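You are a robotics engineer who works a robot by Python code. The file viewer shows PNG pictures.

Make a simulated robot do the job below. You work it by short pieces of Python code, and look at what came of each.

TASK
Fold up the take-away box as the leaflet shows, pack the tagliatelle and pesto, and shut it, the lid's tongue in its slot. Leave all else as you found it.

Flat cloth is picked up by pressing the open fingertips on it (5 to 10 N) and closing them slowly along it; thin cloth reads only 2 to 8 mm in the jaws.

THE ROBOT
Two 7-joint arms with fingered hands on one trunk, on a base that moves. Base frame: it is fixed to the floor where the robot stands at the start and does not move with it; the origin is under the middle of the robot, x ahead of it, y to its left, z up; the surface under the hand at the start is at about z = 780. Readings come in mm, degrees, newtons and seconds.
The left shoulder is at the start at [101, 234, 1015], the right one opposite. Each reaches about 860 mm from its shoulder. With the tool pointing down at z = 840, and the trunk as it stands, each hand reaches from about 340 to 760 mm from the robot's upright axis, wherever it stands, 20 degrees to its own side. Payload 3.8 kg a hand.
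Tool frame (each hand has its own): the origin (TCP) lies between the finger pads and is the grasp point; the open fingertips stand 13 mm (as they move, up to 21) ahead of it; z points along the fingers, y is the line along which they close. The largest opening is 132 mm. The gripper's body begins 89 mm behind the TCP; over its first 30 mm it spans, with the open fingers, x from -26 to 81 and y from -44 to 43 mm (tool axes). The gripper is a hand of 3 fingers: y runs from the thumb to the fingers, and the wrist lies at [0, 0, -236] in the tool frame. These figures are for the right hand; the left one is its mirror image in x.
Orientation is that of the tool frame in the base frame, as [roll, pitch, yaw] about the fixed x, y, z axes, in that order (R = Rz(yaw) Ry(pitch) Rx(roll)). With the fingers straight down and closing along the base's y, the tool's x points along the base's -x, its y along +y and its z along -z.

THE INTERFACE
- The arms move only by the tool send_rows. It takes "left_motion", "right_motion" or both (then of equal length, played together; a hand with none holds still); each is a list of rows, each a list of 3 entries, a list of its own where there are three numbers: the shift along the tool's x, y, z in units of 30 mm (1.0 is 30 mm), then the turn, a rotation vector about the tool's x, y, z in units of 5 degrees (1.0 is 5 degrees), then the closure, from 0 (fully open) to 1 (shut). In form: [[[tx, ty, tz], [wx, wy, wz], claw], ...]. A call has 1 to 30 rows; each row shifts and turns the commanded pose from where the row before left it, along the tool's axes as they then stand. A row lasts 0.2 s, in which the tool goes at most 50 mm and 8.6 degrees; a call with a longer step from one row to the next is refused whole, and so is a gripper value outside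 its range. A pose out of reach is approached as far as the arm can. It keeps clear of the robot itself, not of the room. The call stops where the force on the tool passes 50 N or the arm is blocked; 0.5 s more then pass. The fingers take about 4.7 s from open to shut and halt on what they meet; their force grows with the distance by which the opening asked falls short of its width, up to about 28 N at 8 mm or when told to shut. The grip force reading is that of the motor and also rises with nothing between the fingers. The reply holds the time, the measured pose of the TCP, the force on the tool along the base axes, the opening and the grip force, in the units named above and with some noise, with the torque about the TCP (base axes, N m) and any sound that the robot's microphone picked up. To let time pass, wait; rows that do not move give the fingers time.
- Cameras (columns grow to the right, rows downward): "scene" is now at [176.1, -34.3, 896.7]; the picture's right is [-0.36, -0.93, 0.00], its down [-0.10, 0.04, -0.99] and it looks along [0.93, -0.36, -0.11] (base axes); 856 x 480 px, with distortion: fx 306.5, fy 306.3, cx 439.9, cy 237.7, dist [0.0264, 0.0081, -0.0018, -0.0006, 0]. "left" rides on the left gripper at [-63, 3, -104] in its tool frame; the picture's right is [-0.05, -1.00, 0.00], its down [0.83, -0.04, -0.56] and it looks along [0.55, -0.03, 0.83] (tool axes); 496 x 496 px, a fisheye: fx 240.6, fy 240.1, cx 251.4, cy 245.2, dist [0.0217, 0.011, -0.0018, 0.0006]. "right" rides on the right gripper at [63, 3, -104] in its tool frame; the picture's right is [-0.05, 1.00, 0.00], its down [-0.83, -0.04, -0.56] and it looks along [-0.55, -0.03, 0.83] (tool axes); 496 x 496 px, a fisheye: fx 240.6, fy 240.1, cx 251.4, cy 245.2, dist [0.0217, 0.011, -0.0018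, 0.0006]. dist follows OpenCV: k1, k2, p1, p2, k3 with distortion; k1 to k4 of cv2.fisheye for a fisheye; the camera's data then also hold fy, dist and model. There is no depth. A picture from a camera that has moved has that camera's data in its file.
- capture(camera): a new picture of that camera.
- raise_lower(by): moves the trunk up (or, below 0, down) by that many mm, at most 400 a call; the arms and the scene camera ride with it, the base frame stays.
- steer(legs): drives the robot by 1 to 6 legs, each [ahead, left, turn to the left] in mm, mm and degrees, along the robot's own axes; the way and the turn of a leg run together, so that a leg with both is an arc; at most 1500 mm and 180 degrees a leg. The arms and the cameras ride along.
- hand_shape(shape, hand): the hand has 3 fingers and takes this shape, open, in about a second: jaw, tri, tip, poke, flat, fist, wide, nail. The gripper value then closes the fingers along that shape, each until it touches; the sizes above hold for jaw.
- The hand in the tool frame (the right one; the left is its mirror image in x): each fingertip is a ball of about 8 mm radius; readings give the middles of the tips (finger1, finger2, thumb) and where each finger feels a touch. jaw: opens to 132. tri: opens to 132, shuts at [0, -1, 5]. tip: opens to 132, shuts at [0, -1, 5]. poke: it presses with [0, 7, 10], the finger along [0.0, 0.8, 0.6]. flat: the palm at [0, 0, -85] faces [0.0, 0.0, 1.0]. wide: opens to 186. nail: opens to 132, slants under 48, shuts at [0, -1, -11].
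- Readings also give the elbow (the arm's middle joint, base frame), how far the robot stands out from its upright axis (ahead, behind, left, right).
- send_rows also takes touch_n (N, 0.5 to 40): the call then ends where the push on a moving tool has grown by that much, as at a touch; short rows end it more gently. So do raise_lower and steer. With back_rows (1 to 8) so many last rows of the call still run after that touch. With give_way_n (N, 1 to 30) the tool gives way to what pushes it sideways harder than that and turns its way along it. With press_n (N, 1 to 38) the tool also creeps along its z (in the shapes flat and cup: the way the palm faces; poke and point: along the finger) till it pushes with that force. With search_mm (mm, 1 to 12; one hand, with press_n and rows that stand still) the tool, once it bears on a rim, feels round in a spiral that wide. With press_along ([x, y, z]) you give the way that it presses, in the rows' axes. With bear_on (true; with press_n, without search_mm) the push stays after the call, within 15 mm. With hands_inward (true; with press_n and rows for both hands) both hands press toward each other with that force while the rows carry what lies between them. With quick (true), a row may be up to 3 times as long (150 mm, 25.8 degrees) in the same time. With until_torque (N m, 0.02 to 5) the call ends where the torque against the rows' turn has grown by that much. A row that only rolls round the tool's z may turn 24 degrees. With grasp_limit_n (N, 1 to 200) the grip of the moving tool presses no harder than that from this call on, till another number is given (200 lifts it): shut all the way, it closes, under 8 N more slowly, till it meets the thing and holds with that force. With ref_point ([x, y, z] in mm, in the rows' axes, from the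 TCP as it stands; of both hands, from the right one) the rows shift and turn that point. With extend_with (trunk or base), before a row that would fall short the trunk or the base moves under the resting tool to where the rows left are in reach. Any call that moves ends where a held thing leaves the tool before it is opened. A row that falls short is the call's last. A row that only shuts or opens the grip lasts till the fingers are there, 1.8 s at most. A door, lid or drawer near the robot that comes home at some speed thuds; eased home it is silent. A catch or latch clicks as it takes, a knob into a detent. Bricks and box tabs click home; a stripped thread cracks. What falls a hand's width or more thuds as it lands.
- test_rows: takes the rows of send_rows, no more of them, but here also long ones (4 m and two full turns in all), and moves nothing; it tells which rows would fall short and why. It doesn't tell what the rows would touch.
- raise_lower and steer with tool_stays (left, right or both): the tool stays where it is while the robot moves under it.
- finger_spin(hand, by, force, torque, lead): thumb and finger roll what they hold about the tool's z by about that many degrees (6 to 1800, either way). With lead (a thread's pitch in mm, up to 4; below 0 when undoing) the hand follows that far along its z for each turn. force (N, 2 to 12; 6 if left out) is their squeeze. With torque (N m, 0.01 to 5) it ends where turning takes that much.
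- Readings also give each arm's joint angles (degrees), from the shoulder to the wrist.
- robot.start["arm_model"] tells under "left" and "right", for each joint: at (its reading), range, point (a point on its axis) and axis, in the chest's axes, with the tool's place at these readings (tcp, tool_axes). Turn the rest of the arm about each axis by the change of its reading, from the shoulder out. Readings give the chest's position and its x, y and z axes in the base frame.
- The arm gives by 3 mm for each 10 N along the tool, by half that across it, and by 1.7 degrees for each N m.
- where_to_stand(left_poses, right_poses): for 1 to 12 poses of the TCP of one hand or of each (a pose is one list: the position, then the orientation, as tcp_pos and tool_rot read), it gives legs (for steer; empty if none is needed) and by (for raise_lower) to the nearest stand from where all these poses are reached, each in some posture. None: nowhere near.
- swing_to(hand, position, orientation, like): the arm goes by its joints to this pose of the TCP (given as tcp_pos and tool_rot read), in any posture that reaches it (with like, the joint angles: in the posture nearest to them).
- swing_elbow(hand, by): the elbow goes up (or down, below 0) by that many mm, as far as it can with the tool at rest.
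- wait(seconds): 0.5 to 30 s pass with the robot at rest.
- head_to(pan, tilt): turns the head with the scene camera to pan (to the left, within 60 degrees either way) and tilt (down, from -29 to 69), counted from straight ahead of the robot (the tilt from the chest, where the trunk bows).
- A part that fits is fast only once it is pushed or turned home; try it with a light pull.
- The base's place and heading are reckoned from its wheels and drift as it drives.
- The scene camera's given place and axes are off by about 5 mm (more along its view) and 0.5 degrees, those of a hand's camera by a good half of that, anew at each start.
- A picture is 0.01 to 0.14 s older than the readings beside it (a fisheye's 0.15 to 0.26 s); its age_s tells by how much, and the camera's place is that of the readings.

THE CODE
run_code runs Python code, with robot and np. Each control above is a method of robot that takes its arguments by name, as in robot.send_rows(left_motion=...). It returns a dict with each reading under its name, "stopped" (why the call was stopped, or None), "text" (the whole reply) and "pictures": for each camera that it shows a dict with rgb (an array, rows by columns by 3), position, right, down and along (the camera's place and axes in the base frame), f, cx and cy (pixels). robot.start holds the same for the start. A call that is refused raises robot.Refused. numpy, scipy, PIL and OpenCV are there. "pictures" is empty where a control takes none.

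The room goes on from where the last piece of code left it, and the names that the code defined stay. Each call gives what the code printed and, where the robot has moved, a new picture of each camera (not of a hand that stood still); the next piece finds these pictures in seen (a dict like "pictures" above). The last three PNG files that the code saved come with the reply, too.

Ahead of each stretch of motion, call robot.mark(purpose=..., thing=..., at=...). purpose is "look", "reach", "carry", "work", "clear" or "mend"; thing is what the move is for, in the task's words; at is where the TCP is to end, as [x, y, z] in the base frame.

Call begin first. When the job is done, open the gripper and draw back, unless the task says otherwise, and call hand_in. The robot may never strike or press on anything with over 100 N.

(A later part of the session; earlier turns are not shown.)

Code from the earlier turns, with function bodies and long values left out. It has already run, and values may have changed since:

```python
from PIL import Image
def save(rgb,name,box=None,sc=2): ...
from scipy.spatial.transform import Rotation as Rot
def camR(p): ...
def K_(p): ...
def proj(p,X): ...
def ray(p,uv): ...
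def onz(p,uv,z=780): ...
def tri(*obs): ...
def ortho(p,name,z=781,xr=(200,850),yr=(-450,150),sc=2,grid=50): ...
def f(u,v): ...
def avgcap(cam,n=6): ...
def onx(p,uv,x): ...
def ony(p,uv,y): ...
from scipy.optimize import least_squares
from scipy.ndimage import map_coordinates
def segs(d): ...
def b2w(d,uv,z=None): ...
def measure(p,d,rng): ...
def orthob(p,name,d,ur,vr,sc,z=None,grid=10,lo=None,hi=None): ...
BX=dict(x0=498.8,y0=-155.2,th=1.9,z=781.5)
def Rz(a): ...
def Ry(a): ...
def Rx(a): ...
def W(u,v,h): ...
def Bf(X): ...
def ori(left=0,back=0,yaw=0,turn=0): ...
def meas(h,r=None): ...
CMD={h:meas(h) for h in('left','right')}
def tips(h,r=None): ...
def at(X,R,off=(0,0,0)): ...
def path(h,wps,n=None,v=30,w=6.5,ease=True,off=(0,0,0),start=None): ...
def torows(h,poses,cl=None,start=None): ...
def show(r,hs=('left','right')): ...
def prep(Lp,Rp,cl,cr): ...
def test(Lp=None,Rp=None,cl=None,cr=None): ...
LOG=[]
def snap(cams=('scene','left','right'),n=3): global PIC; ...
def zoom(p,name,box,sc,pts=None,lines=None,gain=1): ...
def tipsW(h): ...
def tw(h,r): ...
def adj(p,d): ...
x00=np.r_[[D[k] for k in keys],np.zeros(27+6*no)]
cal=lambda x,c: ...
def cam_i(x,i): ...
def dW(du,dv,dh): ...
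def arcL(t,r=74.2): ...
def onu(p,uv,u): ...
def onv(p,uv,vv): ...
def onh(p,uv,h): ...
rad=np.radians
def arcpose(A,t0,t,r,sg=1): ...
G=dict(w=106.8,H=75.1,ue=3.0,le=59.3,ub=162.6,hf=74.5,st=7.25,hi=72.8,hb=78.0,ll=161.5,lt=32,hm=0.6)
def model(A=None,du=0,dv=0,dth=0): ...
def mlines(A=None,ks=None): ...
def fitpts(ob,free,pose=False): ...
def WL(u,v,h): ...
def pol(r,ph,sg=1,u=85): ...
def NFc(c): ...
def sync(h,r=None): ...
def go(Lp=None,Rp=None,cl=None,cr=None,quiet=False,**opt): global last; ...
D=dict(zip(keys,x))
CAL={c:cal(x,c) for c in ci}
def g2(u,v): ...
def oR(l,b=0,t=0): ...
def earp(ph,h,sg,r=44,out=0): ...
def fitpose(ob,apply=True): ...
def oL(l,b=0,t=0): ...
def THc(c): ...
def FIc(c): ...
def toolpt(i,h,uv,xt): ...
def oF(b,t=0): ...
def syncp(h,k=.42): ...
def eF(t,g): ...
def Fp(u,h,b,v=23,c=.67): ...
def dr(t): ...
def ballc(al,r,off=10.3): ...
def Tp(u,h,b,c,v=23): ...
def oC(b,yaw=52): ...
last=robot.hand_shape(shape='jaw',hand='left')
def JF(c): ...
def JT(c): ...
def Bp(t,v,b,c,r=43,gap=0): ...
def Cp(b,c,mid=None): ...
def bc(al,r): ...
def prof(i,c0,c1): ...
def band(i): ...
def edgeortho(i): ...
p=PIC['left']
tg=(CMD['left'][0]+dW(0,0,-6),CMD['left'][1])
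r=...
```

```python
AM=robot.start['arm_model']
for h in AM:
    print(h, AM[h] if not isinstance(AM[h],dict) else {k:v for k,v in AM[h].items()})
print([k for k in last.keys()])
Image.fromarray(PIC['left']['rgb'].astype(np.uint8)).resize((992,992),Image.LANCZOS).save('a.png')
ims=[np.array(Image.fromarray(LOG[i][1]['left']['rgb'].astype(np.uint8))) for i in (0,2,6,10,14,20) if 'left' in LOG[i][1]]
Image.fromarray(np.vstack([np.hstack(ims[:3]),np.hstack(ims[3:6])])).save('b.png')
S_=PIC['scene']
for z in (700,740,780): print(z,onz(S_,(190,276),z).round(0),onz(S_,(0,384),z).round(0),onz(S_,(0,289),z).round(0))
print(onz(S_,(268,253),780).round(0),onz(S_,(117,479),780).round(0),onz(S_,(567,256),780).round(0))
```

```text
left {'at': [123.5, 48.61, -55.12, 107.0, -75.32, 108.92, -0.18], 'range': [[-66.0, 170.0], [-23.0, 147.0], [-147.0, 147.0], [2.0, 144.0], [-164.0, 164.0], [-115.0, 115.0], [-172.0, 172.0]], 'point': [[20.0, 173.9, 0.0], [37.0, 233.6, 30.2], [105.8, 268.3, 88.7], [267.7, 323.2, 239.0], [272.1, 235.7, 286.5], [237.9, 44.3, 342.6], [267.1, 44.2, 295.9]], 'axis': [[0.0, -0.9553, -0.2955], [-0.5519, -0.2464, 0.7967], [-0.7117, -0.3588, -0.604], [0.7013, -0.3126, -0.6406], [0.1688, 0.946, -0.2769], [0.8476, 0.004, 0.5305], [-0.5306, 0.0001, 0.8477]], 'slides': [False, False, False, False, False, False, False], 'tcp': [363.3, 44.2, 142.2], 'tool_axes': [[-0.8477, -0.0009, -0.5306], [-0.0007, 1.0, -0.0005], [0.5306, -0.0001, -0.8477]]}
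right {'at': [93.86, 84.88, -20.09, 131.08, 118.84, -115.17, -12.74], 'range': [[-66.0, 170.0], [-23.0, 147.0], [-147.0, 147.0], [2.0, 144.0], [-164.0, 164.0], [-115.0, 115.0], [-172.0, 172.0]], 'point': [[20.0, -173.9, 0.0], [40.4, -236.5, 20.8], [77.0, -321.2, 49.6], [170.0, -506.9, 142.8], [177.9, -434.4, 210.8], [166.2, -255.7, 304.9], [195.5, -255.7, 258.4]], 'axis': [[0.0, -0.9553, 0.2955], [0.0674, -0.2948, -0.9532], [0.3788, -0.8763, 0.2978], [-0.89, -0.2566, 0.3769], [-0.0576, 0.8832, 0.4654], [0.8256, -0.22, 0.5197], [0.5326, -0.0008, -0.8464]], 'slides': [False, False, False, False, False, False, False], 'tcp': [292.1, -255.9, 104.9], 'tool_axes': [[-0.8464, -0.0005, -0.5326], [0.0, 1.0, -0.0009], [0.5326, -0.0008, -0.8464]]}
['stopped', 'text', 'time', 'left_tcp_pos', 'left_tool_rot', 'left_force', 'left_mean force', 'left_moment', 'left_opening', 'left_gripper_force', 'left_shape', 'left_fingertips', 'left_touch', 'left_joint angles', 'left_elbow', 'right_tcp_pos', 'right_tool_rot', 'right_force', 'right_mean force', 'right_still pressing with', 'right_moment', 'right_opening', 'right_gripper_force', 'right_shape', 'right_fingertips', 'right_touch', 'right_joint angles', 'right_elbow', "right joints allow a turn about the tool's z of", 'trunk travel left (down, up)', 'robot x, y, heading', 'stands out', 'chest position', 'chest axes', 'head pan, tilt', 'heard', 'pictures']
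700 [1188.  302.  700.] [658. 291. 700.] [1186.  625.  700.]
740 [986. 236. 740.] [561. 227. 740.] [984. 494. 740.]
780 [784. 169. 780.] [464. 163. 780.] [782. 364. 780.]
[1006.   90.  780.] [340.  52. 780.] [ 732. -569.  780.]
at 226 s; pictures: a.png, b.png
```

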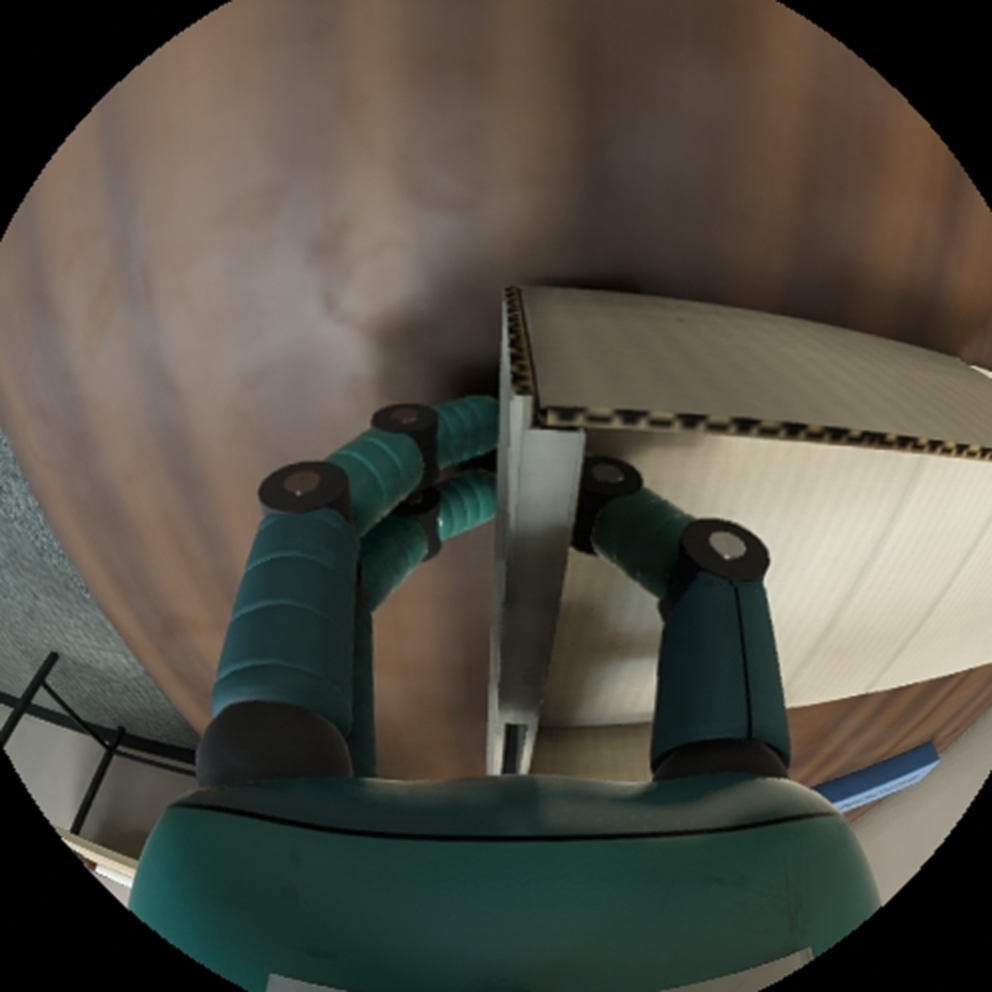

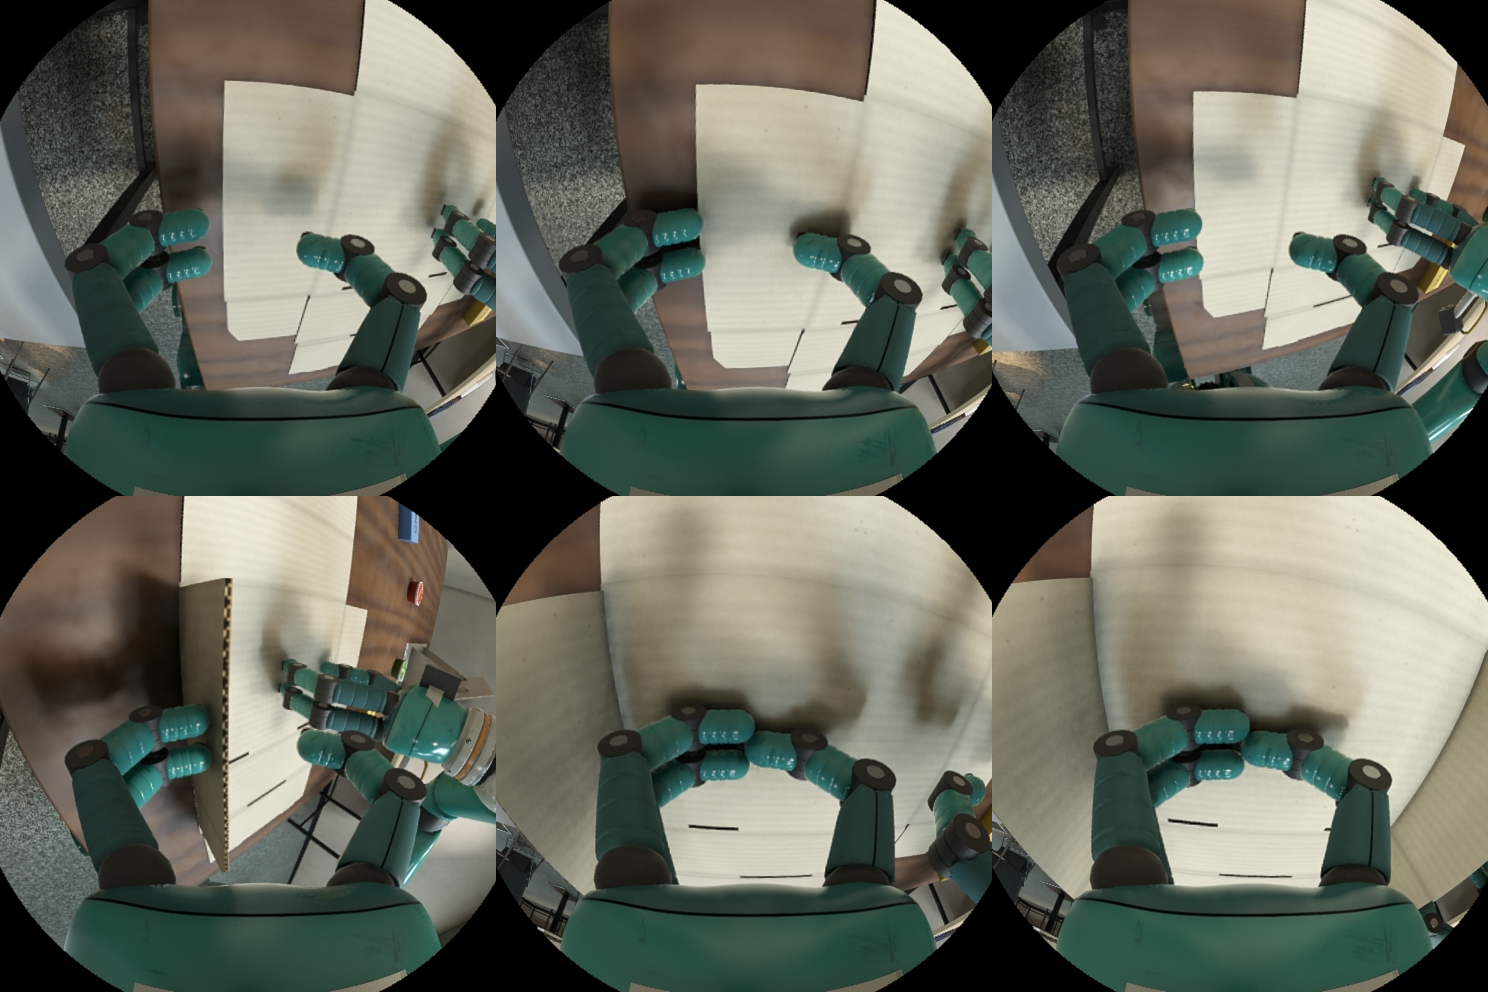

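```python
pa=adj(LOG[6][1]['left'],CAL['left']); pb=adj(LOG[0][1]['left'],CAL['left'])
for p,uvs in ((pb,[(152,2),(149,100),(160,210)]),(pa,[(140,2),(137,100),(147,210),(195,372)])):
    print([onz(p,uv,780).round(0).tolist() for uv in uvs])
ls=[(onz(S_,(190,276),z),onz(S_,(0,384),z)) for z in (700,720,740,760,780)]
zoom(pa,'a.png',(0,60,200,400),4,lines=ls,gain=1.5)
zoom(S_,'b.png',(0,240,300,480),4,gain=1.3)
for i in (40,44):
    pc=adj(LOG[i][1]['left'],CAL['left'])
zoom(pc,'c.png',(0,0,260,260),4,lines=ls,gain=1.5)
```

```text
[[701.0, 70.0, 780.0], [646.0, 69.0, 780.0], [580.0, 67.0, 780.0]]
[[718.0, 70.0, 780.0], [652.0, 70.0, 780.0], [572.0, 68.0, 780.0], [317.0, 50.0, 780.0]]
at 226 s; pictures: a.png, b.png, c.png
```

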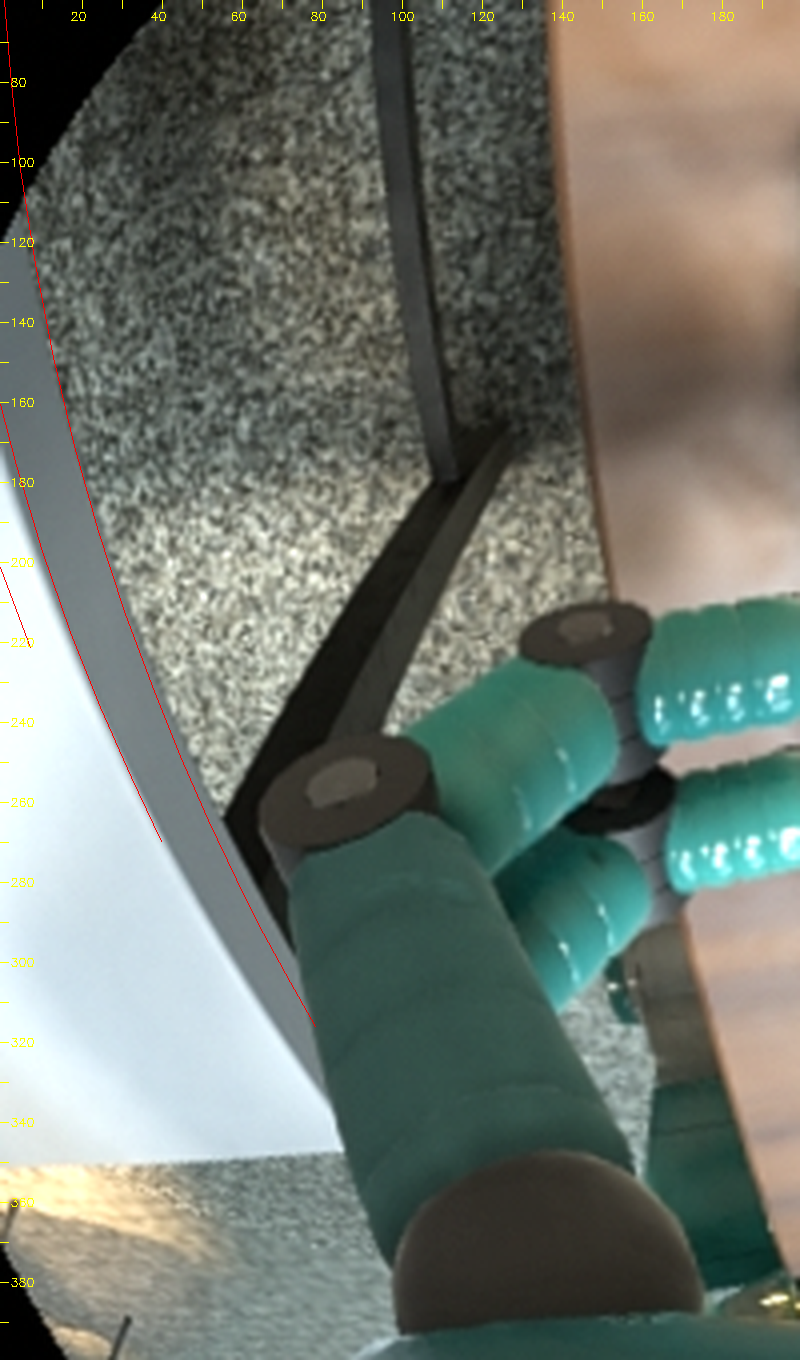

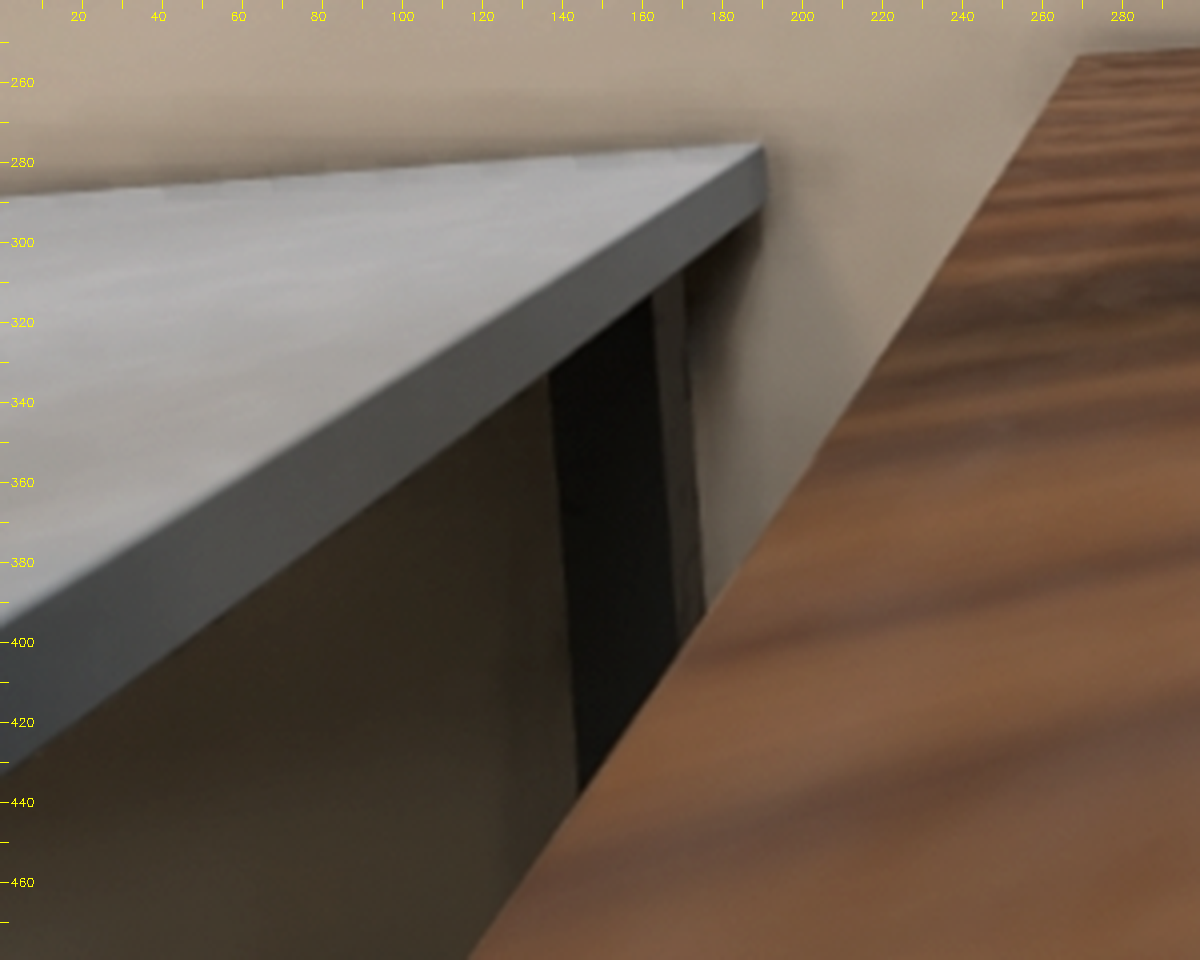

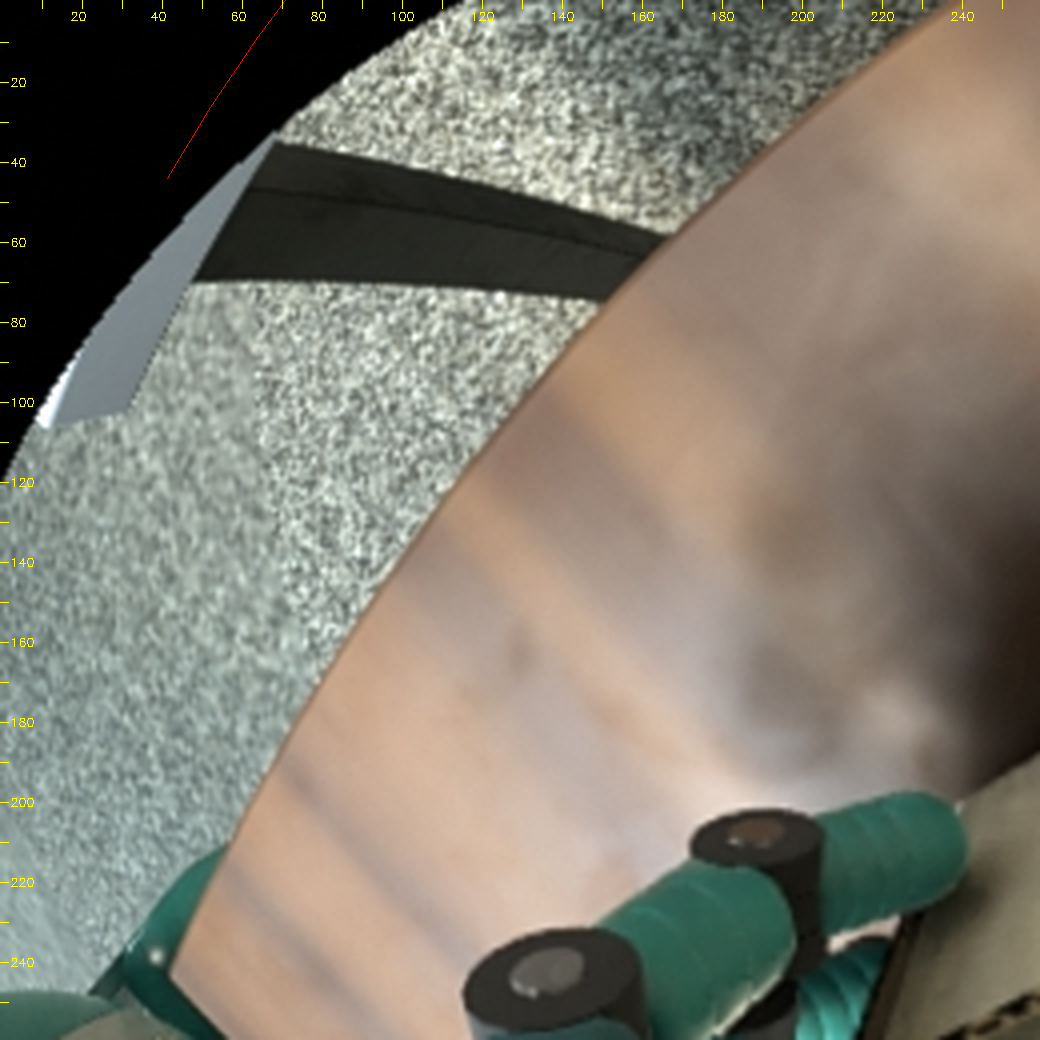

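```python
def chest(r=None):
    r=r or last; return np.array(r['chest position'],float),np.array(r['chest axes'],float).T
def fk(h,q,full=False):
    m=AM[h]; R=np.eye(3); t=np.zeros(3); pts=[]
    for a,p,q0,qi in zip(m['axis'],m['point'],m['at'],q):
        a=np.array(a);p=np.array(p); pts.append(R@p+t)
        Rj=Rot.from_rotvec(a/np.linalg.norm(a)*rad(qi-q0)).as_matrix(); t=t+R@(p-Rj@p); R=R@Rj
    c,C=chest(); P=c+C@(R@np.array(m['tcp'])+t); Rt=C@R@np.array(m['tool_axes']).T
    return (P,Rt,[c+C@x for x in pts]) if full else (P,Rt)
for h in ('left','right'):
    P_,Rt,pts=fk(h,last[h+'_joint angles'],True); print(P_.round(1),meas(h)[0],np.degrees(Rot.from_matrix(Rt@meas(h)[1].T).magnitude()),np.round(pts).tolist())
def ik(h,pose,q0,w=.02):
    rg=np.array(AM[h]['range']); q0=np.clip(q0,rg[:,0]+1.1,rg[:,1]-1.1)
    def f(q):
        P,R=fk(h,q); return np.r_[P-pose[0],np.degrees(Rot.from_matrix(R@pose[1].T).as_rotvec())*3,w*(q-q0),.5*((q-rg.mean(1))/(np.ptp(rg,axis=1)/2))**4]
    o=least_squares(f,q0,bounds=(rg[:,0]+1,rg[:,1]-1),max_nfev=60); return o.x,np.linalg.norm(o.fun[:6])
def chain(h,named,q=None):
    q=np.array(q if q is not None else last[h+'_joint angles']); cur=fk(h,q); cur=(cur[0],Rot.from_matrix(cur[1]).as_matrix())
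    for nm,ps in named:
        em=0
        for s in path(h,[ps],start=cur,v=60,w=15,ease=False): q,e=ik(h,s,q); em=max(em,e)
        cur=ps; pts=fk(h,q,True)[2]; print('  ',nm,'err',round(e,1),round(em,1),q.round(0),'tcp',ps[0].round(0),'elb',pts[3].round(0),'wr',pts[5].round(0))
    return q
def D3(a): return np.array([np.cos(rad(a)),0,np.sin(rad(a))])
def lidpt(B,L,r,v=0): return np.array([G['ub'],v,G['hm']])+G['hb']*D3(B)+r*D3(B+L)
def oS(a,dl):
    n=D3(a+90); V=np.array([0,1.,0]); z=-V*np.cos(rad(dl))-n*np.sin(rad(dl)); x=-D3(a)
    return Rz(BX['th'])@np.c_[x,np.cross(z,x),z]
PIN=np.array([0,-.5,4.5]); RP=141; VP=94
def PLid(B,L,dl=6,r=None,v=None): return at(WL(*lidpt(B,L,r or RP,v or VP)),oS(B+L,dl),PIN)
def oG(b,t=0): return ori(back=b,yaw=-90+t)
BX0=dict(BX)
for x0,y0,th in ((450,-135,25),(480,-145,28)):
    BX.update(x0=x0,y0=y0,th=th); print(BX)
    chain('left',[('drag',(W(3,62,17),oC(0,90))),('up',(W(3,80,110),oC(0,80))),('mid',(W(200,190,90),ori(left=50,yaw=15))),('pre',PLid(0,0,v=150)),('pin',PLid(0,0)),('45',PLid(0,45)),('90',PLid(0,90)),('133',PLid(0,133)),('B90',PLid(90,65,0)),('rest',PLid(42,62,0)),('cl0',(W(195,80,100),oS(18,0))),('cl1',(W(105,80,73),oS(78,0)))])
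    chain('right',[('up',at(W(90,-50,120),oG(0,-45))),('R1',at(W(200,-20,12),oG(-3),FIc(.44))),('rise',at(W(130,0,178),oG(22),THc(.44))),('R2a',at(W(122,8,142),oG(5),THc(.44))),('R2b',at(W(122,8,97),oG(5),THc(.44))),('R3',at(W(3,-65,85),oG(25),FIc(.44))),('tag',(np.array([462,-426,800.]),ori(turn=-th))),('put',(W(100,0,20),oG(0))),('pesto',(np.array([550,-597,800.]),ori(turn=-th-30))),('put2',(W(45,-20,20),ori())),('prop',(W(-10,27,58),ori(back=15)))])
BX.update(BX0)
```

```text
[512.6 -89.3 796.6] [513.3 -89.6 797.5] 0.22469871494633284 [[68.0, 174.0, 997.0], [98.0, 234.0, 1016.0], [194.0, 230.0, 1030.0], [416.0, 192.0, 1057.0], [467.0, 107.0, 1053.0], [513.0, -89.0, 1033.0], [513.0, -89.0, 978.0]]
[ 516.8 -252.5  880. ] [ 518.1 -253.4  879.8] 0.12595275771732137 [[68.0, -173.0, 997.0], [98.0, -233.0, 1015.0], [159.0, -304.0, 1039.0], [323.0, -450.0, 1098.0], [401.0, -388.0, 1108.0], [515.0, -221.0, 1114.0], [515.0, -229.0, 1060.0]]
{'x0': 450, 'y0': -135, 'th': 25, 'z': 782.4}
   drag err 0.0 0.0 [132.  31. -86.  98. -80.  81. 119.] tcp [427. -78. 797.] elb [ 416.  218. 1077.] wr [ 427.  -77. 1033.]
   up err 0.0 0.0 [139.  36. -79.  99. -71.  88. 107.] tcp [419. -61. 890.] elb [ 403.  237. 1125.] wr [ 419.  -61. 1126.]
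   mid err 0.0 0.0 [101.  87. -66. 116. -70.  37.  -5.] tcp [551. 122. 870.] elb [ 273.  506. 1041.] wr [ 474.  286. 1022.]
   pre err 0.0 0.0 [ 76.  47. -30.  48. -38.  57. -93.] tcp [731. 166. 780.] elb [336. 392. 851.] wr [631. 379. 805.]
   pin err 0.0 0.0 [ 82.  41. -32.  41. -40.  56. -94.] tcp [754. 116. 780.] elb [361. 351. 857.] wr [655. 329. 805.]
   45 err 0.0 0.0 [  75.   51.  -27.   77.  -53.   37. -112.] tcp [717.  98. 880.] elb [326. 413. 859.] wr [602. 304. 897.]
   90 err 0.0 0.0 [  66.   57.  -27.  106.  -76.   19. -127.] tcp [626.  56. 921.] elb [287. 452. 854.] wr [505. 259. 921.]
   133 err 0.0 0.0 [  56.   56.  -31.  120. -106.    8. -147.] tcp [539.  15. 883.] elb [248. 458. 819.] wr [424. 221. 866.]
   B90 err 0.0 0.0 [  52.   47.  -25.  139. -135.   32. -142.] tcp [440. -31. 918.] elb [238. 427. 778.] wr [340. 183. 918.]
   rest err 0.0 0.0 [  64.   51.  -15.  114.  -88.   34. -128.] tcp [578.  33. 969.] elb [289. 431. 829.] wr [478. 248. 969.]
   cl0 err 0.0 0.0 [ 60.  46. -21. 106. -79.  28. -63.] tcp [593.  20. 880.] elb [271. 417. 796.] wr [493. 234. 880.]
   cl1 err 0.0 0.0 [  53.   47.  -29.  121. -106.   19.  -99.] tcp [511. -18. 853.] elb [238. 428. 779.] wr [411. 196. 853.]
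   up err 0.0 0.0 [130.  62. -78.  90. 105. -95.  78.] tcp [ 553. -142.  900.] elb [ 374. -379. 1102.] wr [ 553. -142. 1136.]
   R1 err 0.0 0.0 [123.  46. -83.  73. 100. -89.  29.] tcp [599. -88. 799.] elb [ 412. -305. 1050.] wr [ 610.  -82. 1035.]
   rise err 0.0 0.0 [136.  57. -75.  90.  96. -84.  39.] tcp [604. -63. 978.] elb [ 377. -352. 1130.] wr [ 524. -101. 1198.]
   R2a err 0.0 0.0 [135.  47. -79.  74. 103. -94.  33.] tcp [597. -58. 930.] elb [ 399. -300. 1115.] wr [ 579.  -66. 1165.]
   R2b err 0.0 0.0 [131.  48. -81.  78. 101. -89.  34.] tcp [597. -58. 885.] elb [ 403. -307. 1096.] wr [ 579.  -66. 1120.]
   R3 err 0.0 0.0 [120.  99. -78. 142.  85. -66.  50.] tcp [ 441. -211.  850.] elb [ 222. -521. 1094.] wr [ 351. -253. 1065.]
   tag err 0.0 0.0 [111. 105. -84. 108. 102. -79. -63.] tcp [ 462. -426.  800.] elb [ 188. -536. 1085.] wr [ 462. -426. 1036.]
   put err 0.0 0.0 [124.  55. -85.  94.  99. -83.  41.] tcp [541. -93. 800.] elb [ 395. -352. 1066.] wr [ 541.  -93. 1036.]
   pesto err 0.0 0.0 [109.  90. -86.  54. 106. -85. -72.] tcp [ 550. -597.  800.] elb [ 265. -507. 1056.] wr [ 550. -597. 1036.]
   put2 err 0.0 0.0 [121.  64. -82. 108.  98. -84. -45.] tcp [ 499. -134.  800.] elb [ 370. -402. 1064.] wr [ 499. -134. 1036.]
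   prop err 0.0 0.0 [124.  73. -77. 134.  89. -78. -24.] tcp [ 430. -115.  838.] elb [ 339. -437. 1087.] wr [ 374. -141. 1066.]
{'x0': 480, 'y0': -145, 'th': 28, 'z': 782.4}
   drag err 0.0 0.0 [131.  29. -86.  90. -79.  81. 116.] tcp [454. -89. 797.] elb [ 415.  205. 1073.] wr [ 454.  -89. 1033.]
   up err 0.0 0.0 [139.  34. -80.  91. -71.  89. 106.] tcp [445. -73. 890.] elb [ 404.  223. 1121.] wr [ 445.  -73. 1126.]
   mid err 0.0 0.0 [103.  85. -68. 114. -74.  36.   1.] tcp [567. 117. 870.] elb [ 283.  499. 1041.] wr [ 482.  277. 1022.]
   pre err 0.0 0.0 [ 77.  46. -28.  47. -40.  55. -92.] tcp [744. 171. 780.] elb [338. 387. 850.] wr [634. 378. 805.]
   pin err 0.0 0.0 [ 84.  39. -30.  38. -42.  55. -94.] tcp [771. 121. 780.] elb [367. 341. 860.] wr [660. 329. 805.]
   45 err 0.0 0.0 [  76.   50.  -27.   74.  -56.   35. -110.] tcp [734. 102. 880.] elb [331. 406. 859.] wr [608. 301. 897.]
   90 err 0.0 0.0 [  69.   58.  -30.  104.  -82.   16. -121.] tcp [646.  55. 921.] elb [297. 449. 863.] wr [514. 251. 921.]
   133 err 0.0 0.0 [  57.   52.  -30.  118. -121.   11. -135.] tcp [561.  10. 883.] elb [256. 441. 806.] wr [435. 209. 866.]
   B90 err 0.0 0.0 [  56.   44.  -28.  136. -143.   33. -137.] tcp [465. -42. 918.] elb [254. 412. 778.] wr [354. 167. 918.]
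   rest err 0.0 0.0 [  67.   50.  -17.  111.  -94.   32. -124.] tcp [599.  30. 969.] elb [298. 424. 831.] wr [488. 238. 969.]
   cl0 err 0.0 0.0 [ 60.  42. -19. 103. -86.  30. -58.] tcp [615.  17. 880.] elb [277. 396. 785.] wr [504. 226. 880.]
   cl1 err 0.0 0.0 [  54.   43.  -28.  118. -114.   21.  -94.] tcp [535. -25. 853.] elb [246. 409. 770.] wr [424. 184. 853.]
   up err 0.0 0.0 [130.  59. -79.  82. 104. -96.  70.] tcp [ 583. -147.  900.] elb [ 382. -365. 1099.] wr [ 583. -147. 1136.]
   R1 err 0.0 0.0 [124.  42. -83.  63. 100. -90.  20.] tcp [626. -90. 799.] elb [ 416. -285. 1046.] wr [ 637.  -84. 1035.]
   rise err 0.0 0.0 [136.  55. -76.  83.  96. -83.  31.] tcp [630. -65. 978.] elb [ 382. -342. 1126.] wr [ 552. -107. 1198.]
   R2a err 0.0 0.0 [135.  44. -80.  66. 102. -94.  24.] tcp [623. -60. 930.] elb [ 403. -284. 1112.] wr [ 605.  -70. 1165.]
   R2b err 0.0 0.0 [131.  45. -81.  70. 101. -90.  26.] tcp [623. -60. 885.] elb [ 407. -292. 1092.] wr [ 605.  -70. 1120.]
   R3 err 0.0 0.0 [119.  98. -79. 134.  87. -64.  40.] tcp [ 475. -221.  850.] elb [ 228. -520. 1091.] wr [ 387. -268. 1065.]
   tag err 0.0 0.0 [110. 105. -84. 108. 102. -79. -62.] tcp [ 462. -426.  800.] elb [ 188. -536. 1085.] wr [ 462. -426. 1036.]
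   put err 0.0 0.0 [124.  53. -85.  87.  99. -84.  33.] tcp [568. -98. 800.] elb [ 399. -343. 1062.] wr [ 568.  -98. 1036.]
   pesto err 0.0 0.0 [108.  90. -85.  54. 106. -85. -72.] tcp [ 550. -597.  800.] elb [ 265. -508. 1055.] wr [ 550. -597. 1036.]
   put2 err 0.0 0.0 [121.  63. -82. 101.  98. -84. -54.] tcp [ 529. -142.  800.] elb [ 374. -396. 1061.] wr [ 529. -142. 1036.]
   prop err 0.0 0.0 [123.  75. -78. 129.  90. -77. -34.] tcp [ 458. -126.  838.] elb [ 333. -444. 1083.] wr [ 404. -155. 1066.]
at 226 s; pictures: none, as the robot has not moved
```

```python
print(D if isinstance(D,dict) else '',x00)
print(onz(pc,(12,106),720))
def rowsof(h,poses,c,start=None):
    p,R=start or CMD[h]; out=[]
    for q,S in poses:
        out.append([(R.T@(q-p)/30).tolist(),(np.degrees(Rot.from_matrix(R.T@S).as_rotvec())/5).tolist(),c]); p,R=q,S
    return out
BX.update(x0=483,y0=-157,th=27.5)
LS=[(W(3,62,17),oC(0,90)),(W(3,80,110),oC(0,80)),(W(200,190,90),ori(left=50,yaw=15)),PLid(0,0,v=150),PLid(0,0),PLid(0,45),PLid(0,95),PLid(0,95),PLid(0,133),PLid(0,133),PLid(0,133),PLid(45,100,0),PLid(90,65,0),PLid(42,62,0),(W(195,80,100),oS(18,0)),(W(105,80,73),oS(78,0))]
r1=at(W(200,-20,12),oG(-3),FIc(.44)); r3=at(W(3,-65,85),oG(25),FIc(.44))
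RS=[at(W(90,-90,140),oG(0,-60)),at(W(120,-60,120),oG(0,-30)),r1,r1,r1,r1,r1,at(W(130,0,178),oG(22),THc(.44)),at(W(122,8,142),oG(5),THc(.44)),at(W(122,8,97),oG(5),THc(.44)),r3,r3,r3,r3,(W(-10,27,58),ori(back=15)),(W(-10,27,58),ori(back=15))]
BX.update(BX0)
print(robot.test_rows(left_motion=rowsof('left',LS,.8),right_motion=rowsof('right',RS,.44))['text'])
```

```text
{'x0': np.float64(499.7685676313366), 'y0': np.float64(-156.30619875699372), 'th': np.float64(1.9483744406015624), 'z': np.float64(782.3741107736261), 'wo': np.float64(181.8302217000662), 'ub': np.float64(162.85761027080224), 'we': np.float64(179.96582524573972), 'ue': np.float64(-53.93603657677999), 'wf': np.float64(108.41118510075823), 'wi0': np.float64(103.8050033383565), 'wi1': np.float64(101.17817671845795), 'ui': np.float64(-152.0559329677462), 'ut': np.float64(-155.00411166636744), 'wl': np.float64(106.76308921175675), 'ul': np.float64(403.6967100668059), 'utg': np.float64(435.36914849023054), 's0': np.float64(3.0), 's1': np.float64(7.0), 't0': np.float64(-82.0), 't1': np.float64(-78.0), 'ts': np.float64(36.0), 'sa': np.float64(40.0), 'sb': np.float64(76.0)} [ 498.94 -157.07    1.86  782.    183.32  163.93  181.49  -53.94  109.5   104.92  102.19 -153.27 -156.21  107.71  410.99  441.2     3.      7.    -82.    -78.     36.     40.     76.      0.
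    0.      0.      0.      0.      0.      0.      0.      0.      0.      0.      0.      0.      0.      0.      0.      0.      0.      0.      0.      0.      0.      0.      0.      0.
    0.      0.      0.      0.      0.      0.      0.      0.      0.      0.      0.      0.      0.      0.      0.      0.      0.      0.      0.      0.      0.      0.      0.      0.
    0.      0.      0.      0.      0.      0.      0.      0.      0.      0.      0.      0.      0.      0.      0.      0.      0.      0.      0.      0.      0.      0.      0.      0.
    0.      0.      0.      0.      0.      0.      0.      0.  ]
[327.98 223.5  720.  ]
every row is in reach
left fingertips at the last pose, as now bent (base frame): [[550.0, -36.0, 863.0], [545.0, -37.0, 840.0], [529.0, -45.0, 856.0]]
right fingertips at the last pose, as now bent (base frame): [[421.0, -94.0, 814.0], [441.0, -82.0, 819.0], [488.0, -196.0, 823.0]]
at 226 s; pictures: scene
```

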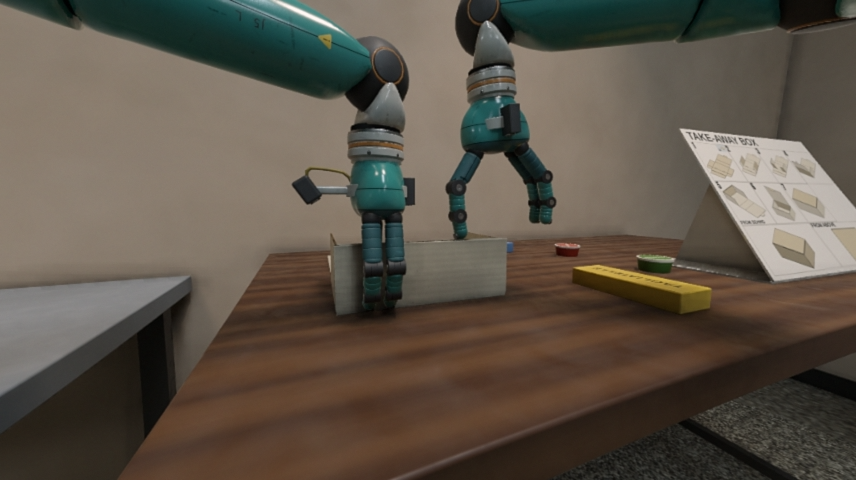

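```python
BX.update(BX0)
CMD['right']=(meas('right')[0],CMD['right'][1]); syncp('right',.3)
pl,Rl=meas('left'); loc=Bf(pl)+[2.5,0,0.3]
pr,Rr0=CMD['right']; upR=(pr+[0,0,38],Rr0)
l0=(pl+[0,0,.3],CMD['left'][1])
L1=path('left',[l0],n=3); R1=path('right',[upR],n=3)
BX.update(x0=483,y0=-155,th=27.2)
tgL=(W(*loc),oC(0,90)); tgR=at(W(185,-20,105),oG(-1),FIc(.44))
R2=path('right',[at(W(70,-70,135),oG(0,-70)),tgR],start=upR,v=25,w=7.5); 
L2=path('left',[tgL],start=l0,n=12)
robot.mark(purpose='carry',thing='take-away box: turn it so the lid can be gripped',at=tgL[0].round(1).tolist())
print(len(R2)); test(L1+L2,R1+R2,cl=1.0,cr=.44)
r=go(L1+L2,R1+R2,cl=1.0,cr=[.2,.2,.2,.44])
snap(n=4)
zoom(PIC['right'],'a.png',(0,0,496,420),2.5,lines=mlines(ks=['L','R','B','lid','tg','F1']))
zoom(PIC['scene'],'b.png',(240,190,560,335),5,lines=mlines(ks=['F','L','R','B','lid','tg']),gain=1.2)
zoom(PIC['left'],'c.png',(200,120,496,400),4,lines=mlines(ks=['F1','L','R','B','lid']))
```

```text
17
every row is in reach
left fingertips at the last pose, as now bent (base frame): [[443.0, -90.0, 793.0], [454.0, -112.0, 794.0], [468.0, -91.0, 794.0]]
right fingertips at the last pose, as now bent (base frame): [[662.0, -73.0, 861.0], [674.0, -94.0, 862.0], [560.0, -139.0, 870.0]]
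t 230.8 stopped: None
  > left_touch: [[-11.3, 1.7, 5.0], [12.2, 2.4, 4.0], [0.1, -9.4, 5.4]]
  > left joints allow a turn about the tool's z of: [280.0, -60.0]
  > right joints allow a turn about the tool's z of: [150.0, -190.0]
  left tcp [ 1.7 63.4 19.6] err [-0.7  1.8  1.8] [-0.1  0.  -0.2] F [-0.1, 0.5, -1.1] M [0.02, 0.01, -0.03] open 5.9 gf 14.3
     tips [[-6.1, 75.1, 14.2], [-5.8, 51.7, 15.7], [14.6, 64.0, 15.7]] q [131.3, 27.6, -85.2, 88.5, -79.3, 82.1, 115.2]
  right tcp [138.6 -20.8  91.4] err [ -1.2  -0.8 -19.4] [-4.1  1.4 -0.2] F [-0.8, -0.2, 0.5] M [-0.01, -0.03, 0.01] open 73.8 gf 0.0
     tips [[183.3, -8.9, 82.6], [183.1, -33.7, 84.2], [92.3, -20.4, 90.9]] q [126.0, 45.1, -74.9, 67.1, 95.9, -101.6, 23.3]
at 231 s; pictures: scene, right, left, a.png, b.png, c.png
```

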